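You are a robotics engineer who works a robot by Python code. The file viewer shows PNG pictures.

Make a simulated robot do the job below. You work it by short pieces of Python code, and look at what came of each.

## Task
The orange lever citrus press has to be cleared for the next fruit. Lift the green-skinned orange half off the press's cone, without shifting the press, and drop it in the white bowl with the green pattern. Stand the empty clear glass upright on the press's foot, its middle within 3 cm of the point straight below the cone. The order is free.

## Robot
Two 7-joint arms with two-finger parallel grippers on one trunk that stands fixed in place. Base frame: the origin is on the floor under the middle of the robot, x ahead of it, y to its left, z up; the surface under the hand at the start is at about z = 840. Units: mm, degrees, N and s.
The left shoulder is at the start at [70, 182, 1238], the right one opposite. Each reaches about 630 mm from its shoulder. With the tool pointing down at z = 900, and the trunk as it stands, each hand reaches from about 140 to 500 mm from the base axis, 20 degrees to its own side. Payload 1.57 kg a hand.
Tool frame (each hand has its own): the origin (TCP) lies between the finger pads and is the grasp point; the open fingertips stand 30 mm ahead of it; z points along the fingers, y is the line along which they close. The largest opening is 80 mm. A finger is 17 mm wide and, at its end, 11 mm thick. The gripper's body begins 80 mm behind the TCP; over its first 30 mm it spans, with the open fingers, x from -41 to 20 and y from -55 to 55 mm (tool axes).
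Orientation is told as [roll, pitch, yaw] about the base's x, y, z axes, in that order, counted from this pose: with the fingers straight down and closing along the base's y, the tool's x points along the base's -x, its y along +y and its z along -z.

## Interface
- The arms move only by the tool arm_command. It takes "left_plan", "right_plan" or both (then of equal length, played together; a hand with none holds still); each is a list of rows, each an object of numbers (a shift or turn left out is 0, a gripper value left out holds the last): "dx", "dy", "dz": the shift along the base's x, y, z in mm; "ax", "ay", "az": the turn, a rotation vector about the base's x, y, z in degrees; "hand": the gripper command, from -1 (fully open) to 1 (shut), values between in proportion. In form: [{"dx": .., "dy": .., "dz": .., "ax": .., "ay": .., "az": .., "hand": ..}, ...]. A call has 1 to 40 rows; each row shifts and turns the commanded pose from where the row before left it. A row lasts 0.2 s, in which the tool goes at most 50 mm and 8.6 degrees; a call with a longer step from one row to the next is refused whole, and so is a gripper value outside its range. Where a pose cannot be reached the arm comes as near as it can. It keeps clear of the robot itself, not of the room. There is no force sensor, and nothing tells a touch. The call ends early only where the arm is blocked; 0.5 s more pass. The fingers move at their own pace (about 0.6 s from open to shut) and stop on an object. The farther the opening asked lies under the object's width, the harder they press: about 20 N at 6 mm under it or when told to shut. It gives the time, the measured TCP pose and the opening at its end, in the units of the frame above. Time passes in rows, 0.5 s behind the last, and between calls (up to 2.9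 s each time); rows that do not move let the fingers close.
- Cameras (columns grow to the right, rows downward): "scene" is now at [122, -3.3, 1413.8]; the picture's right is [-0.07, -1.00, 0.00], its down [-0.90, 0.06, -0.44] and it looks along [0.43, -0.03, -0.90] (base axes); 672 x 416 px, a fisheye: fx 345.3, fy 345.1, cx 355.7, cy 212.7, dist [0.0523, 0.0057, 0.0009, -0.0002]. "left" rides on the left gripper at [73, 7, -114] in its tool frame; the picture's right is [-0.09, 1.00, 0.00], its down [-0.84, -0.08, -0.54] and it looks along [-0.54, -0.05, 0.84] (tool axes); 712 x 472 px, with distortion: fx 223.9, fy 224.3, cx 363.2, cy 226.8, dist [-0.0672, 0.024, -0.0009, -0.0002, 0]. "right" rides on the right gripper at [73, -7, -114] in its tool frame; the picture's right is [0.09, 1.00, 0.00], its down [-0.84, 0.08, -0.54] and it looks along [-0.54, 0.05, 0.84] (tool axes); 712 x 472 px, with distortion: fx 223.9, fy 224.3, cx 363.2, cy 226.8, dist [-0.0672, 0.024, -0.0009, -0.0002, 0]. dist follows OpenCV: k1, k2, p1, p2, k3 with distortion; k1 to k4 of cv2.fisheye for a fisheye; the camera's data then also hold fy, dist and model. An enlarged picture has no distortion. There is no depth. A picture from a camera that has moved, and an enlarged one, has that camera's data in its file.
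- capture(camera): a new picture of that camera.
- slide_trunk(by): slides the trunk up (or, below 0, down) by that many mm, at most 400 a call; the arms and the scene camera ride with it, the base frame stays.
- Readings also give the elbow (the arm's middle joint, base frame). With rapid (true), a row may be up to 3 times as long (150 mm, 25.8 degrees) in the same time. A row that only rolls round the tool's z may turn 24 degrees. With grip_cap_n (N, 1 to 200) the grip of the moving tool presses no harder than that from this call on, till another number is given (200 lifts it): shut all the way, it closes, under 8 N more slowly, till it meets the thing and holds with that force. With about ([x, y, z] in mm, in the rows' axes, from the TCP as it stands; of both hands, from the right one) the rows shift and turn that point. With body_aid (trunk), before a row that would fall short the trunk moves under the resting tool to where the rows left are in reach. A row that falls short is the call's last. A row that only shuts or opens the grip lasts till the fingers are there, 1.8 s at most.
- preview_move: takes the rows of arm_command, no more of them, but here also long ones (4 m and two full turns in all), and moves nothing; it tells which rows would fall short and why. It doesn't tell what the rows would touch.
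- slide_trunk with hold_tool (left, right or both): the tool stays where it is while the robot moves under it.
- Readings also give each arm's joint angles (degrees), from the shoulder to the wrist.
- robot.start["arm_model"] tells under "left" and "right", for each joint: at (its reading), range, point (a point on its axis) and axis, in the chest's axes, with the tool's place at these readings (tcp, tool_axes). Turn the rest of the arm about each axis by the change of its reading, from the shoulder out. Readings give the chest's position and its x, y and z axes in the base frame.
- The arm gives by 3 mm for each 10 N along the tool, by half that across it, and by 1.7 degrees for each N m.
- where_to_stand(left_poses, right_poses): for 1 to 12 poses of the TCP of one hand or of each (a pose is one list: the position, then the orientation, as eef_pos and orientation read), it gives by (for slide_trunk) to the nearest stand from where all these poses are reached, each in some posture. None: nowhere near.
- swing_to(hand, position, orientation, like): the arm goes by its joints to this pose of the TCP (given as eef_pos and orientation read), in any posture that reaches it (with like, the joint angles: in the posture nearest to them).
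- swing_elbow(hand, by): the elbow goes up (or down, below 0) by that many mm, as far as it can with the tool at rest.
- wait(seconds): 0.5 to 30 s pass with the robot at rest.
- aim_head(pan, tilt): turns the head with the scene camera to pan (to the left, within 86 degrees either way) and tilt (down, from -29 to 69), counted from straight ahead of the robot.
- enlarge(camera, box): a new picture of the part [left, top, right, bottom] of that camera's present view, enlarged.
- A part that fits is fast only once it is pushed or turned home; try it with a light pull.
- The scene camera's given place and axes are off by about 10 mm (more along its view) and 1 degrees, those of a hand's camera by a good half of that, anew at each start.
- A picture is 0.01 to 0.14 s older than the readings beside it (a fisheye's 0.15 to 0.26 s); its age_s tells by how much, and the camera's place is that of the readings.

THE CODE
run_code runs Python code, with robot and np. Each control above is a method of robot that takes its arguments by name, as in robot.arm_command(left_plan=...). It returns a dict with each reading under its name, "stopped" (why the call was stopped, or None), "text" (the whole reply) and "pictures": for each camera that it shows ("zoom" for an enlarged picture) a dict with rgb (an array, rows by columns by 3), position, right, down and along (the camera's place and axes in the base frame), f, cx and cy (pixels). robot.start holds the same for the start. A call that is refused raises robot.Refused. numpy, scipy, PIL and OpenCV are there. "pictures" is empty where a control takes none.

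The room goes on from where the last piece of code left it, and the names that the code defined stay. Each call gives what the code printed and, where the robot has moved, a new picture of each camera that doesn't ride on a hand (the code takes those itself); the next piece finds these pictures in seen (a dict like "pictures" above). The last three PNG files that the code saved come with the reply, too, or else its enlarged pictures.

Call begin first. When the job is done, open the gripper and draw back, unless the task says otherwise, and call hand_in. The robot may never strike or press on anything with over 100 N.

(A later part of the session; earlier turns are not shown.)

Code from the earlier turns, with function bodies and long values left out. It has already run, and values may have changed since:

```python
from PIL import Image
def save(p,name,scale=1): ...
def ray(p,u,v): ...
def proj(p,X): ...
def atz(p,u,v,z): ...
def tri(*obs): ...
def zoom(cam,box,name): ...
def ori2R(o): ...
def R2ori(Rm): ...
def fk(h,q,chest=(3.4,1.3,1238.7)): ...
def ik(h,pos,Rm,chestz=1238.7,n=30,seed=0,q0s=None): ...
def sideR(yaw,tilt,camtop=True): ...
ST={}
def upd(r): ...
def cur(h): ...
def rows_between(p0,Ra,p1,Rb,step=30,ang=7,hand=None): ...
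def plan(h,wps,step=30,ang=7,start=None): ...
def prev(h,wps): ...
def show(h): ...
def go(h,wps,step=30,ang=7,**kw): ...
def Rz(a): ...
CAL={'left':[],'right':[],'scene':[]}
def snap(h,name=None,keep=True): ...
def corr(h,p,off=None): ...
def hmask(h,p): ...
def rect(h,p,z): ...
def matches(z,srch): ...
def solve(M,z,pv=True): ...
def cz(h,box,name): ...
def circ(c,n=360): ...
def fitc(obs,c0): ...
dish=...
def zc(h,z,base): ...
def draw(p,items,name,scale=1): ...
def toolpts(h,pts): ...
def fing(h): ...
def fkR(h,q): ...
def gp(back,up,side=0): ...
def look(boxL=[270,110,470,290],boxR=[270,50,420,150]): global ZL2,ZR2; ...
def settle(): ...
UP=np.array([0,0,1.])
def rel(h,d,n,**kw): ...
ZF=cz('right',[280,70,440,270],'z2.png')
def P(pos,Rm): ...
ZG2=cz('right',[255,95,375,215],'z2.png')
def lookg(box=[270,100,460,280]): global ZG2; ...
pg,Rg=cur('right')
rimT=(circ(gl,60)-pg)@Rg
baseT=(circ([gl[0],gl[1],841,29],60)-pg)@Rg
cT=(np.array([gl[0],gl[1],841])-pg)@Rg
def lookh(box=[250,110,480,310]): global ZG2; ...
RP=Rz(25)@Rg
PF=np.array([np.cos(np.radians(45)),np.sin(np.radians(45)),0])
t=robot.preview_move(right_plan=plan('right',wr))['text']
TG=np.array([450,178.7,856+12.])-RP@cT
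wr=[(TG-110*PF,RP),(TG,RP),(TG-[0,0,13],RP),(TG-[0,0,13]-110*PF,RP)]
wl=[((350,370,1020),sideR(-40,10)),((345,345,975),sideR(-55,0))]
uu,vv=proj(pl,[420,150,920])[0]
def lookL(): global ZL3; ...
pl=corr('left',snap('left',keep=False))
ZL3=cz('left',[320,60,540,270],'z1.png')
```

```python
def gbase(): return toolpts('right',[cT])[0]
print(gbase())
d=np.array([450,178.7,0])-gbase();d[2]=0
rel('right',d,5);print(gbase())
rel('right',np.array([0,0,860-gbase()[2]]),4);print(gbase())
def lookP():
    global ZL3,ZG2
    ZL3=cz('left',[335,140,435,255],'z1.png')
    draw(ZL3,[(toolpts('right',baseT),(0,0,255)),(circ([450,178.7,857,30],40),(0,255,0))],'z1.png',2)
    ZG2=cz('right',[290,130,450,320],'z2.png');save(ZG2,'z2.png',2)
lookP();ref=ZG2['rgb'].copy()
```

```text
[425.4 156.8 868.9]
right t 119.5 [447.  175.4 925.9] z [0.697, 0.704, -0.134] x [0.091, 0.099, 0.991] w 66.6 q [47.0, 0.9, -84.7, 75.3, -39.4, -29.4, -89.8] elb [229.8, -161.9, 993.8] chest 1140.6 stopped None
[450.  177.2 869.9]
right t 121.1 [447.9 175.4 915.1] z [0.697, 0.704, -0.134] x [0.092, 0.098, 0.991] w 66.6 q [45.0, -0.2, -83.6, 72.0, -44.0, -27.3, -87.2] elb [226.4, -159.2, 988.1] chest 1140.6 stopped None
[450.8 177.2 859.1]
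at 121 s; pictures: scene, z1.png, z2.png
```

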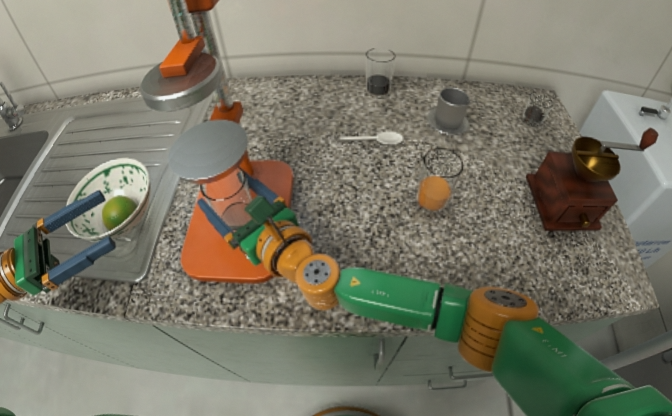

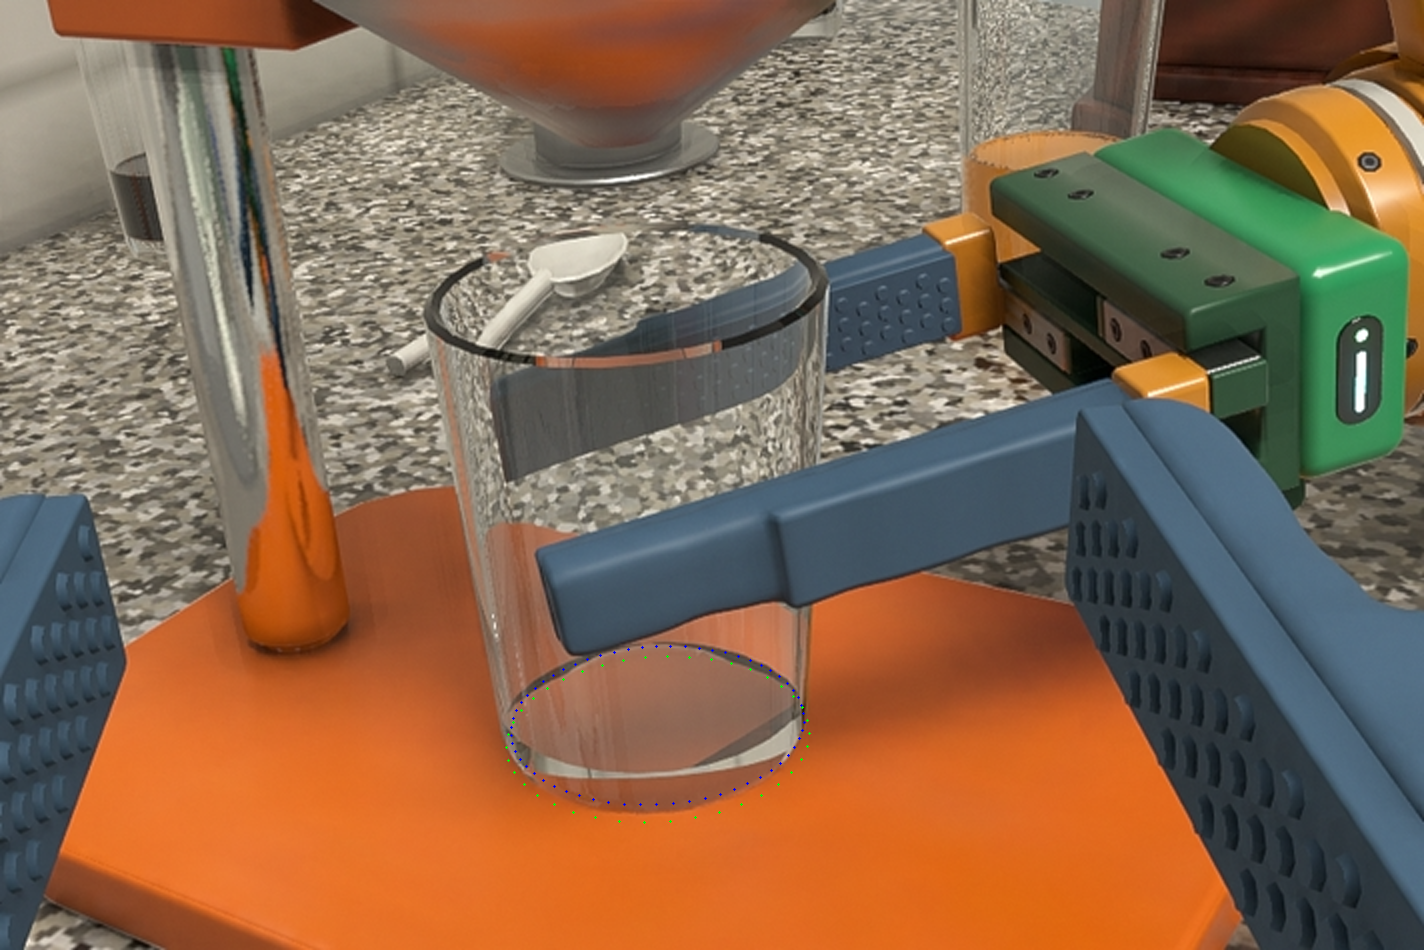

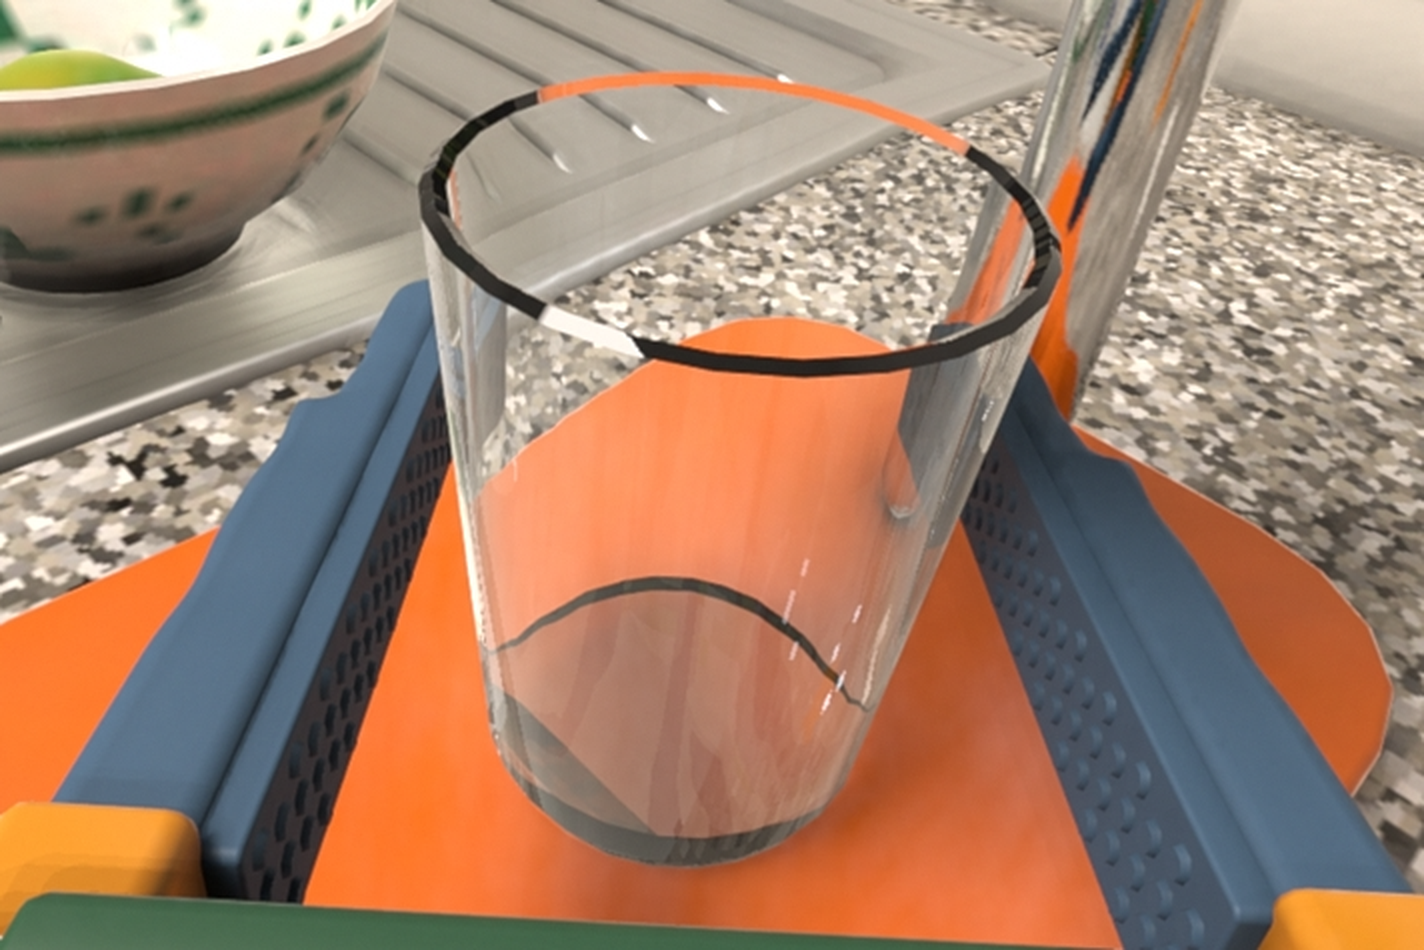

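```python
rel('right',np.array([0,0,-1.2]),2);print(gbase())
lookP()
```

```text
right t 122.3 [447.8 175.  915. ] z [0.697, 0.704, -0.132] x [0.091, 0.096, 0.991] w 66.6 q [44.8, -0.3, -83.3, 71.6, -44.7, -26.9, -86.7] elb [228.5, -160.0, 984.7] chest 1141.6 stopped None
[450.7 176.9 859. ]
at 122 s; pictures: scene, z1.png, z2.png
```

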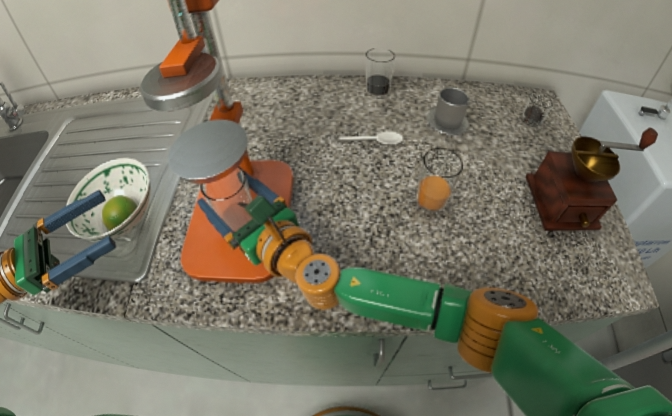

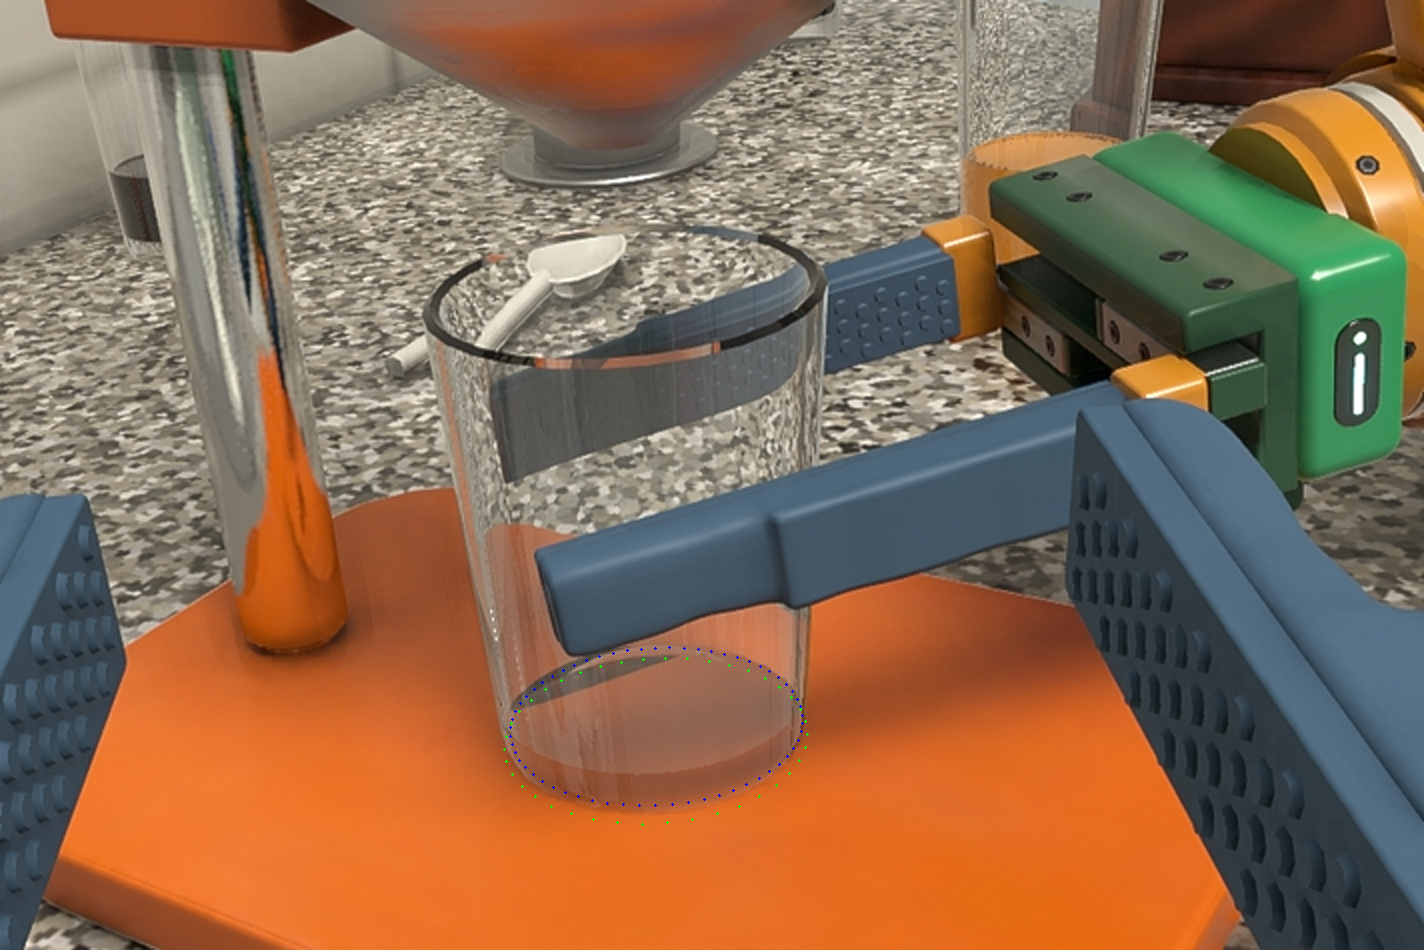

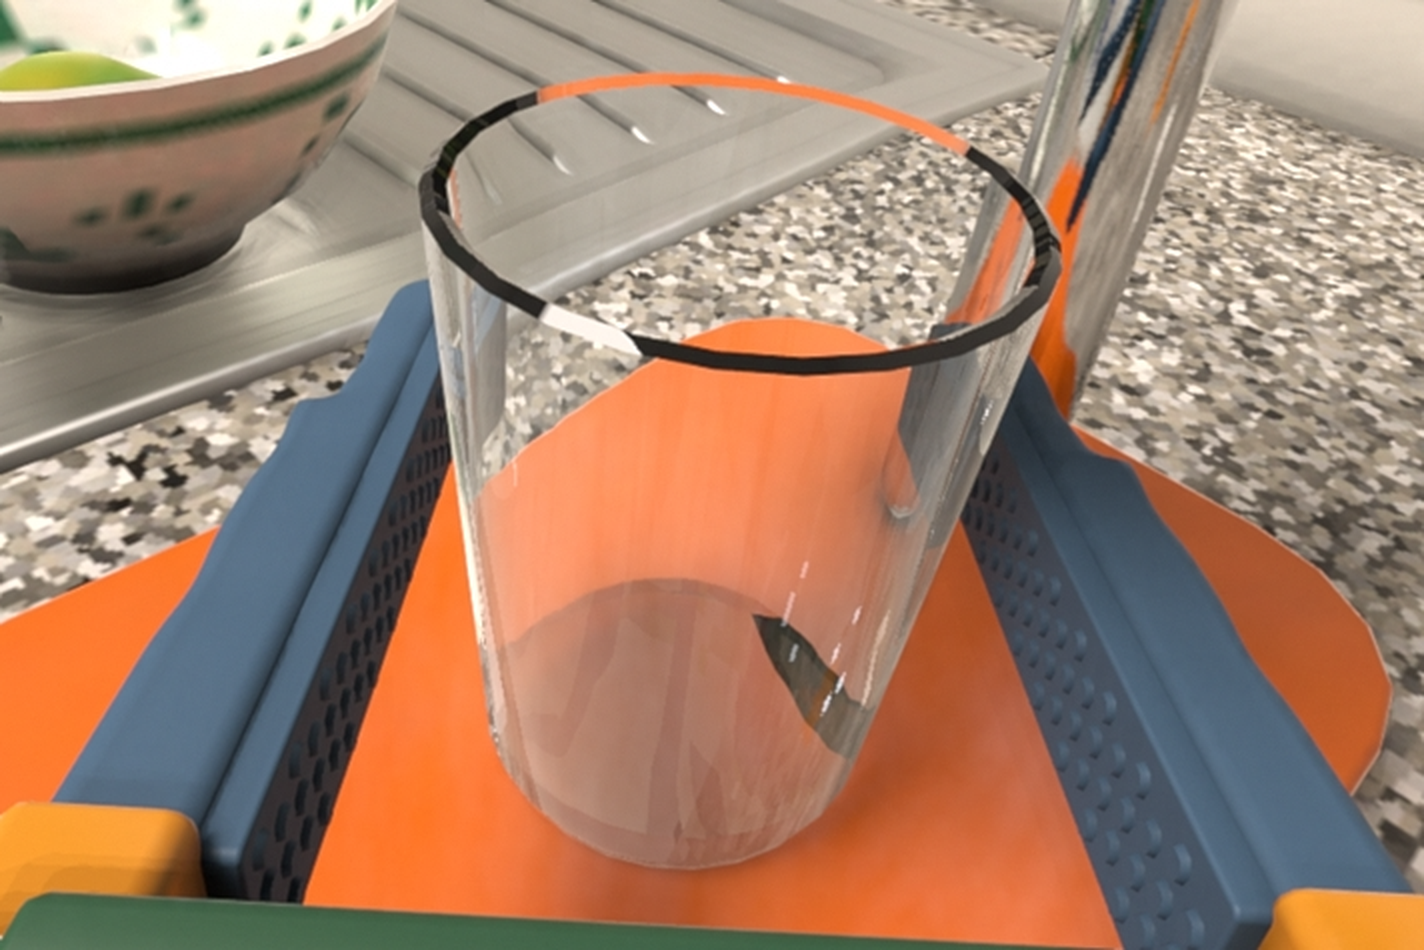

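```python
r=upd(robot.arm_command(right_plan=[{'hand':-1},{},{}]));show('right')
_=snap('right','r0.png',keep=False)
z=cur('right')[1][:,2].copy();z[2]=0;z/=np.linalg.norm(z)
if ST['right_width']>78:
    rel('right',-50*z+1*UP,8)
    rel('right',-70*z+10*UP,6)
ZL3=cz('left',[320,110,450,260],'z1.png')
ZG2=cz('right',[290,70,440,250],'z2.png')
```

```text
right t 123.4 [448.5 174.4 912.3] z [0.695, 0.707, -0.132] x [0.091, 0.096, 0.991] w 80.3 q [44.6, -0.3, -83.3, 71.6, -45.1, -26.9, -86.6] elb [224.0, -158.5, 986.5] chest 1141.3 stopped None
right t 125.9 [411.7 138.8 914. ] z [0.697, 0.704, -0.132] x [0.091, 0.096, 0.991] w 80.3 q [41.5, 12.1, -86.3, 91.8, -41.9, -35.0, -91.8] elb [215.3, -206.3, 975.5] chest 1141.3 stopped None
right t 128.1 [363.9  87.6 925.4] z [0.696, 0.706, -0.132] x [0.091, 0.096, 0.991] w 80.3 q [38.5, 27.2, -90.2, 115.1, -42.5, -43.6, -95.5] elb [197.6, -259.3, 978.2] chest 1136.9 stopped None
at 128 s; pictures: scene, r0.png, z1.png, z2.png
```

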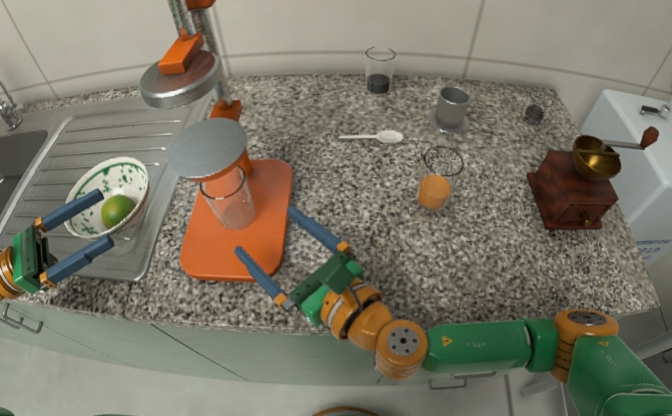

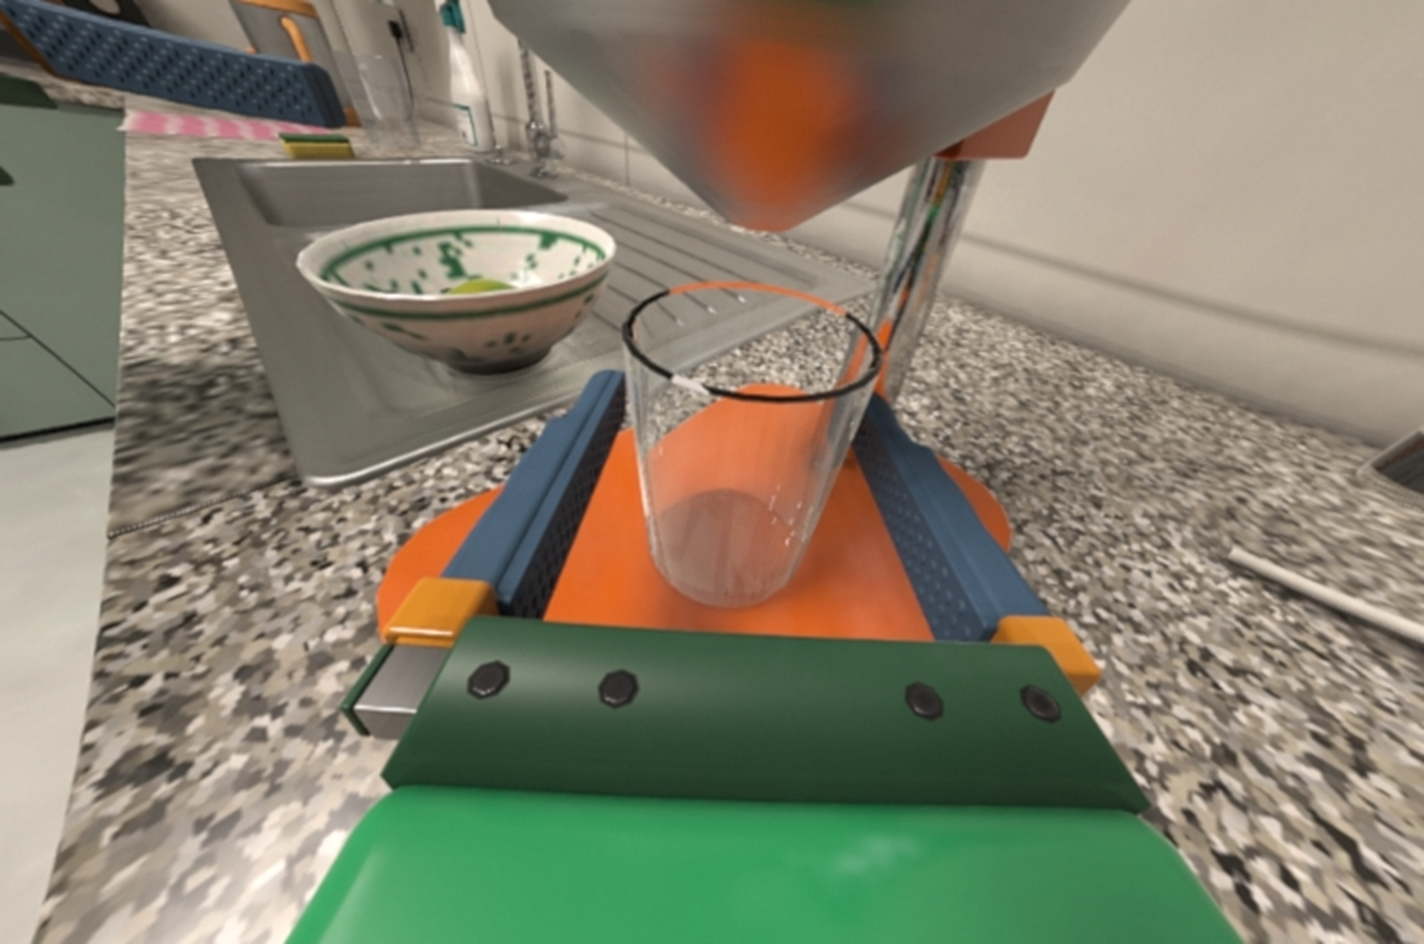

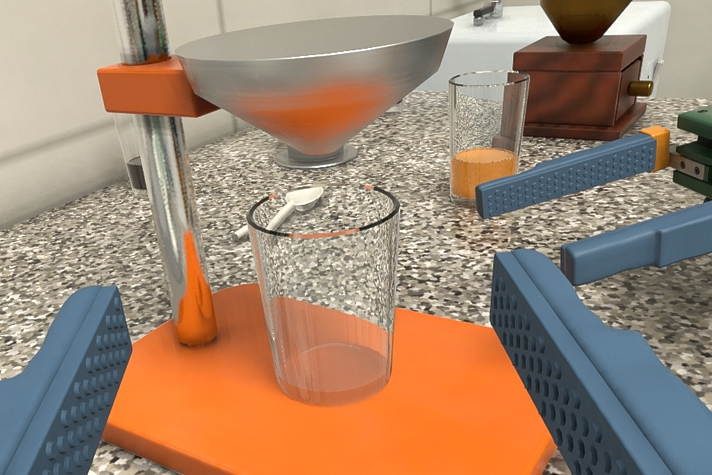

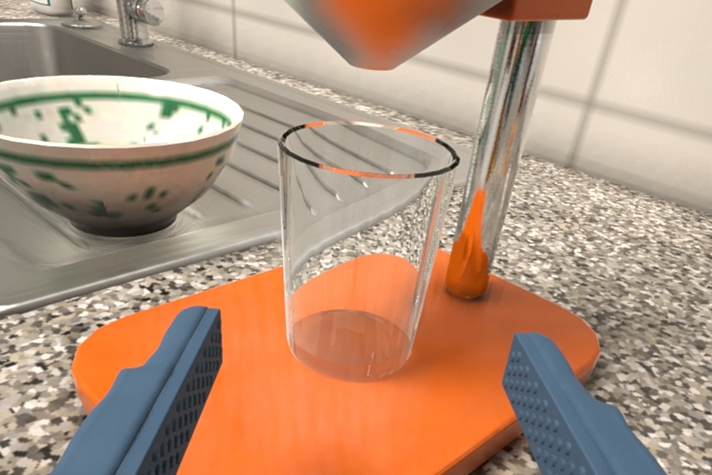

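```python
g2=fitc([(ZL3,[(249,215),(262,229),(320,236),(380,222),(398,205),(385,192),(265,198)]),(ZG2,[(281,141),(300,160),(370,176),(430,173),(457,160),(440,140),(315,124)])],(450,178,947,33))
print('tip',tri((ZL3,312,152),(ZG2,373,67)),'post',tri((ZL3,198,341),(ZG2,467,291)))
wr=[((335,20,960),RP)];wl=[((335,385,1050),sideR(-40,5))]
for h,w in (('right',wr),('left',wl)):
    t=robot.preview_move(**{h+'_plan':plan(h,w)})['text'];print(h,t)
    if 'every row' in t: go(h,w,step=15,ang=4)
r=upd(robot.slide_trunk(by=1238.3-ST['chest position'][2]));settle();show('left');show('right')
E=snap('scene',keep=False)
Image.fromarray(np.vstack([CAL['scene'][-1]['rgb'],E['rgb']])).resize((1008,1248),Image.LANCZOS).save('cmp.png')
```

```text
[451.2 178.6 948.8  33.9] px [3.  0.1 1.6 1.9 2.4 1.  1.6 5.3 1.7 0.8 1.1 3.8 3.4 0.2]
tip (array([452.6, 180.1, 974.4]), [0.7, 0.7]) post (array([546.3, 178.2, 856.4]), [2.1, 2.1])
right every row is in reach
right t 129.8 [334.9  21.2 959.7] z [0.704, 0.697, -0.136] x [0.095, 0.097, 0.991] w 80.3 q [38.1, 47.5, -90.1, 136.9, -41.7, -45.3, -97.1] elb [171.1, -328.5, 1007.1] chest 1136.9 stopped None
left every row is in reach
left t 132.2 [ 334.2  382.8 1049.2] z [0.758, -0.647, -0.085] x [0.067, -0.053, 0.996] w 80.1 q [6.7, 110.1, -63.6, 76.3, 44.2, 83.5, -132.6] elb [71.6, 394.5, 1191.6] chest 1136.9 stopped None
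left t 134.5 [ 335.2  384.3 1150.5] z [0.76, -0.645, -0.085] x [0.067, -0.054, 0.996] w 80.1 q [4.0, 110.4, -62.4, 76.2, 45.5, 84.2, -133.4] elb [77.2, 394.1, 1296.2] chest 1238.9 stopped None
right t 134.5 [ 334.5   21.4 1061.2] z [0.702, 0.699, -0.136] x [0.094, 0.098, 0.991] w 80.3 q [38.4, 47.5, -90.6, 136.8, -42.1, -45.5, -96.7] elb [170.8, -329.1, 1109.3] chest 1238.9 stopped None
at 135 s; pictures: scene, cmp.png
```

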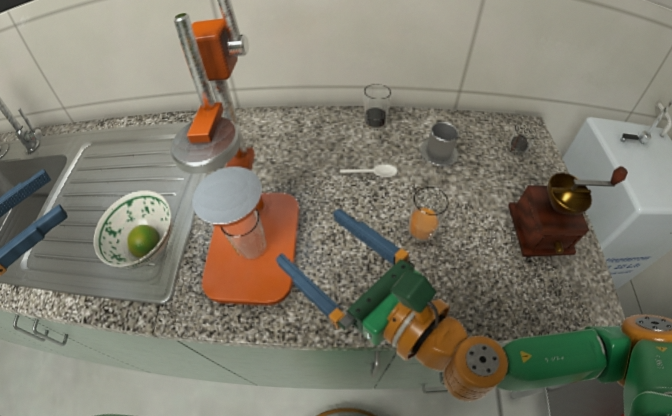

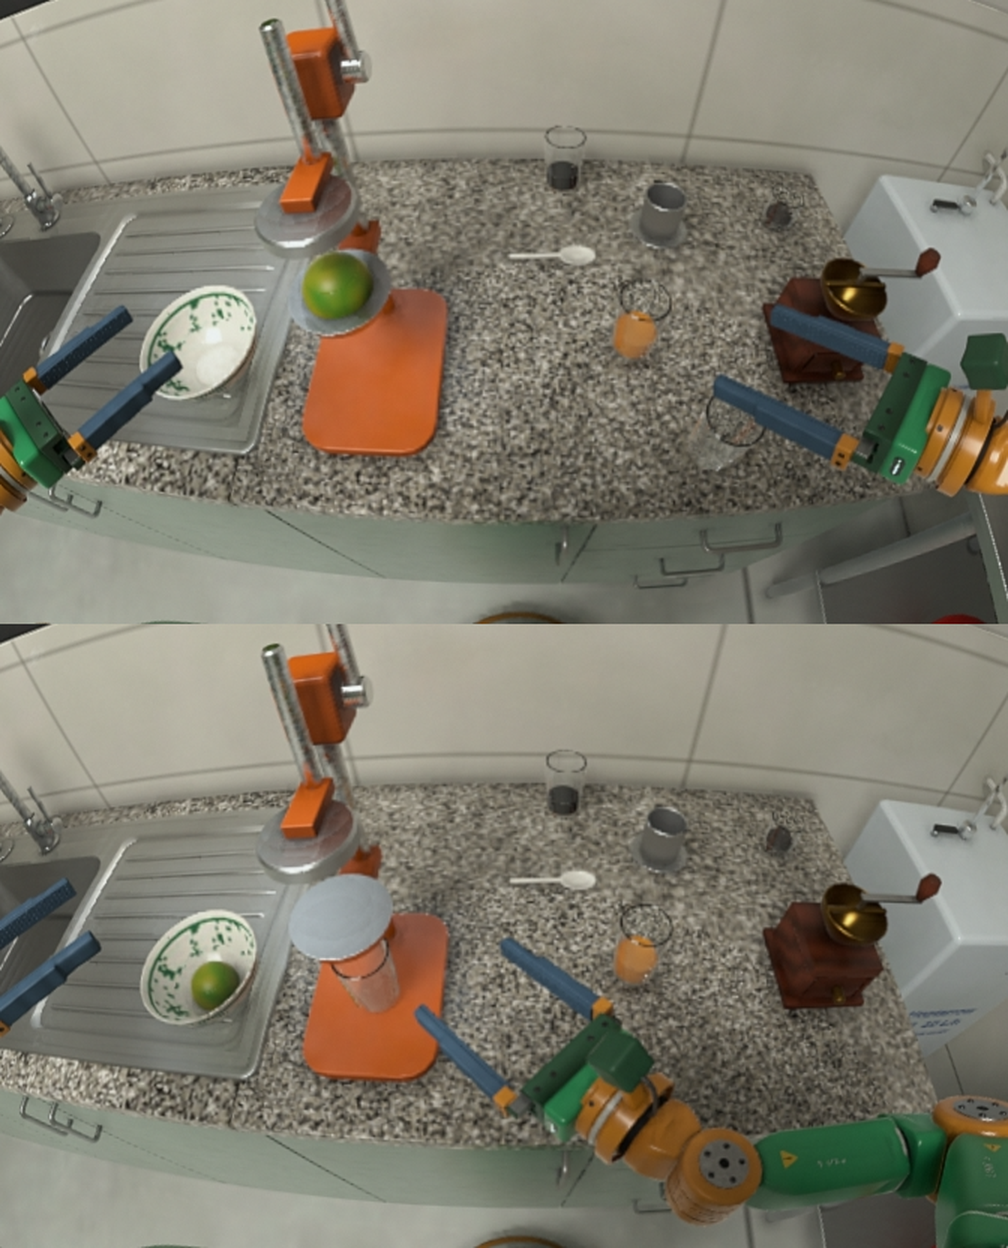

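Request:
hand_in()

```text
Handed in.
```

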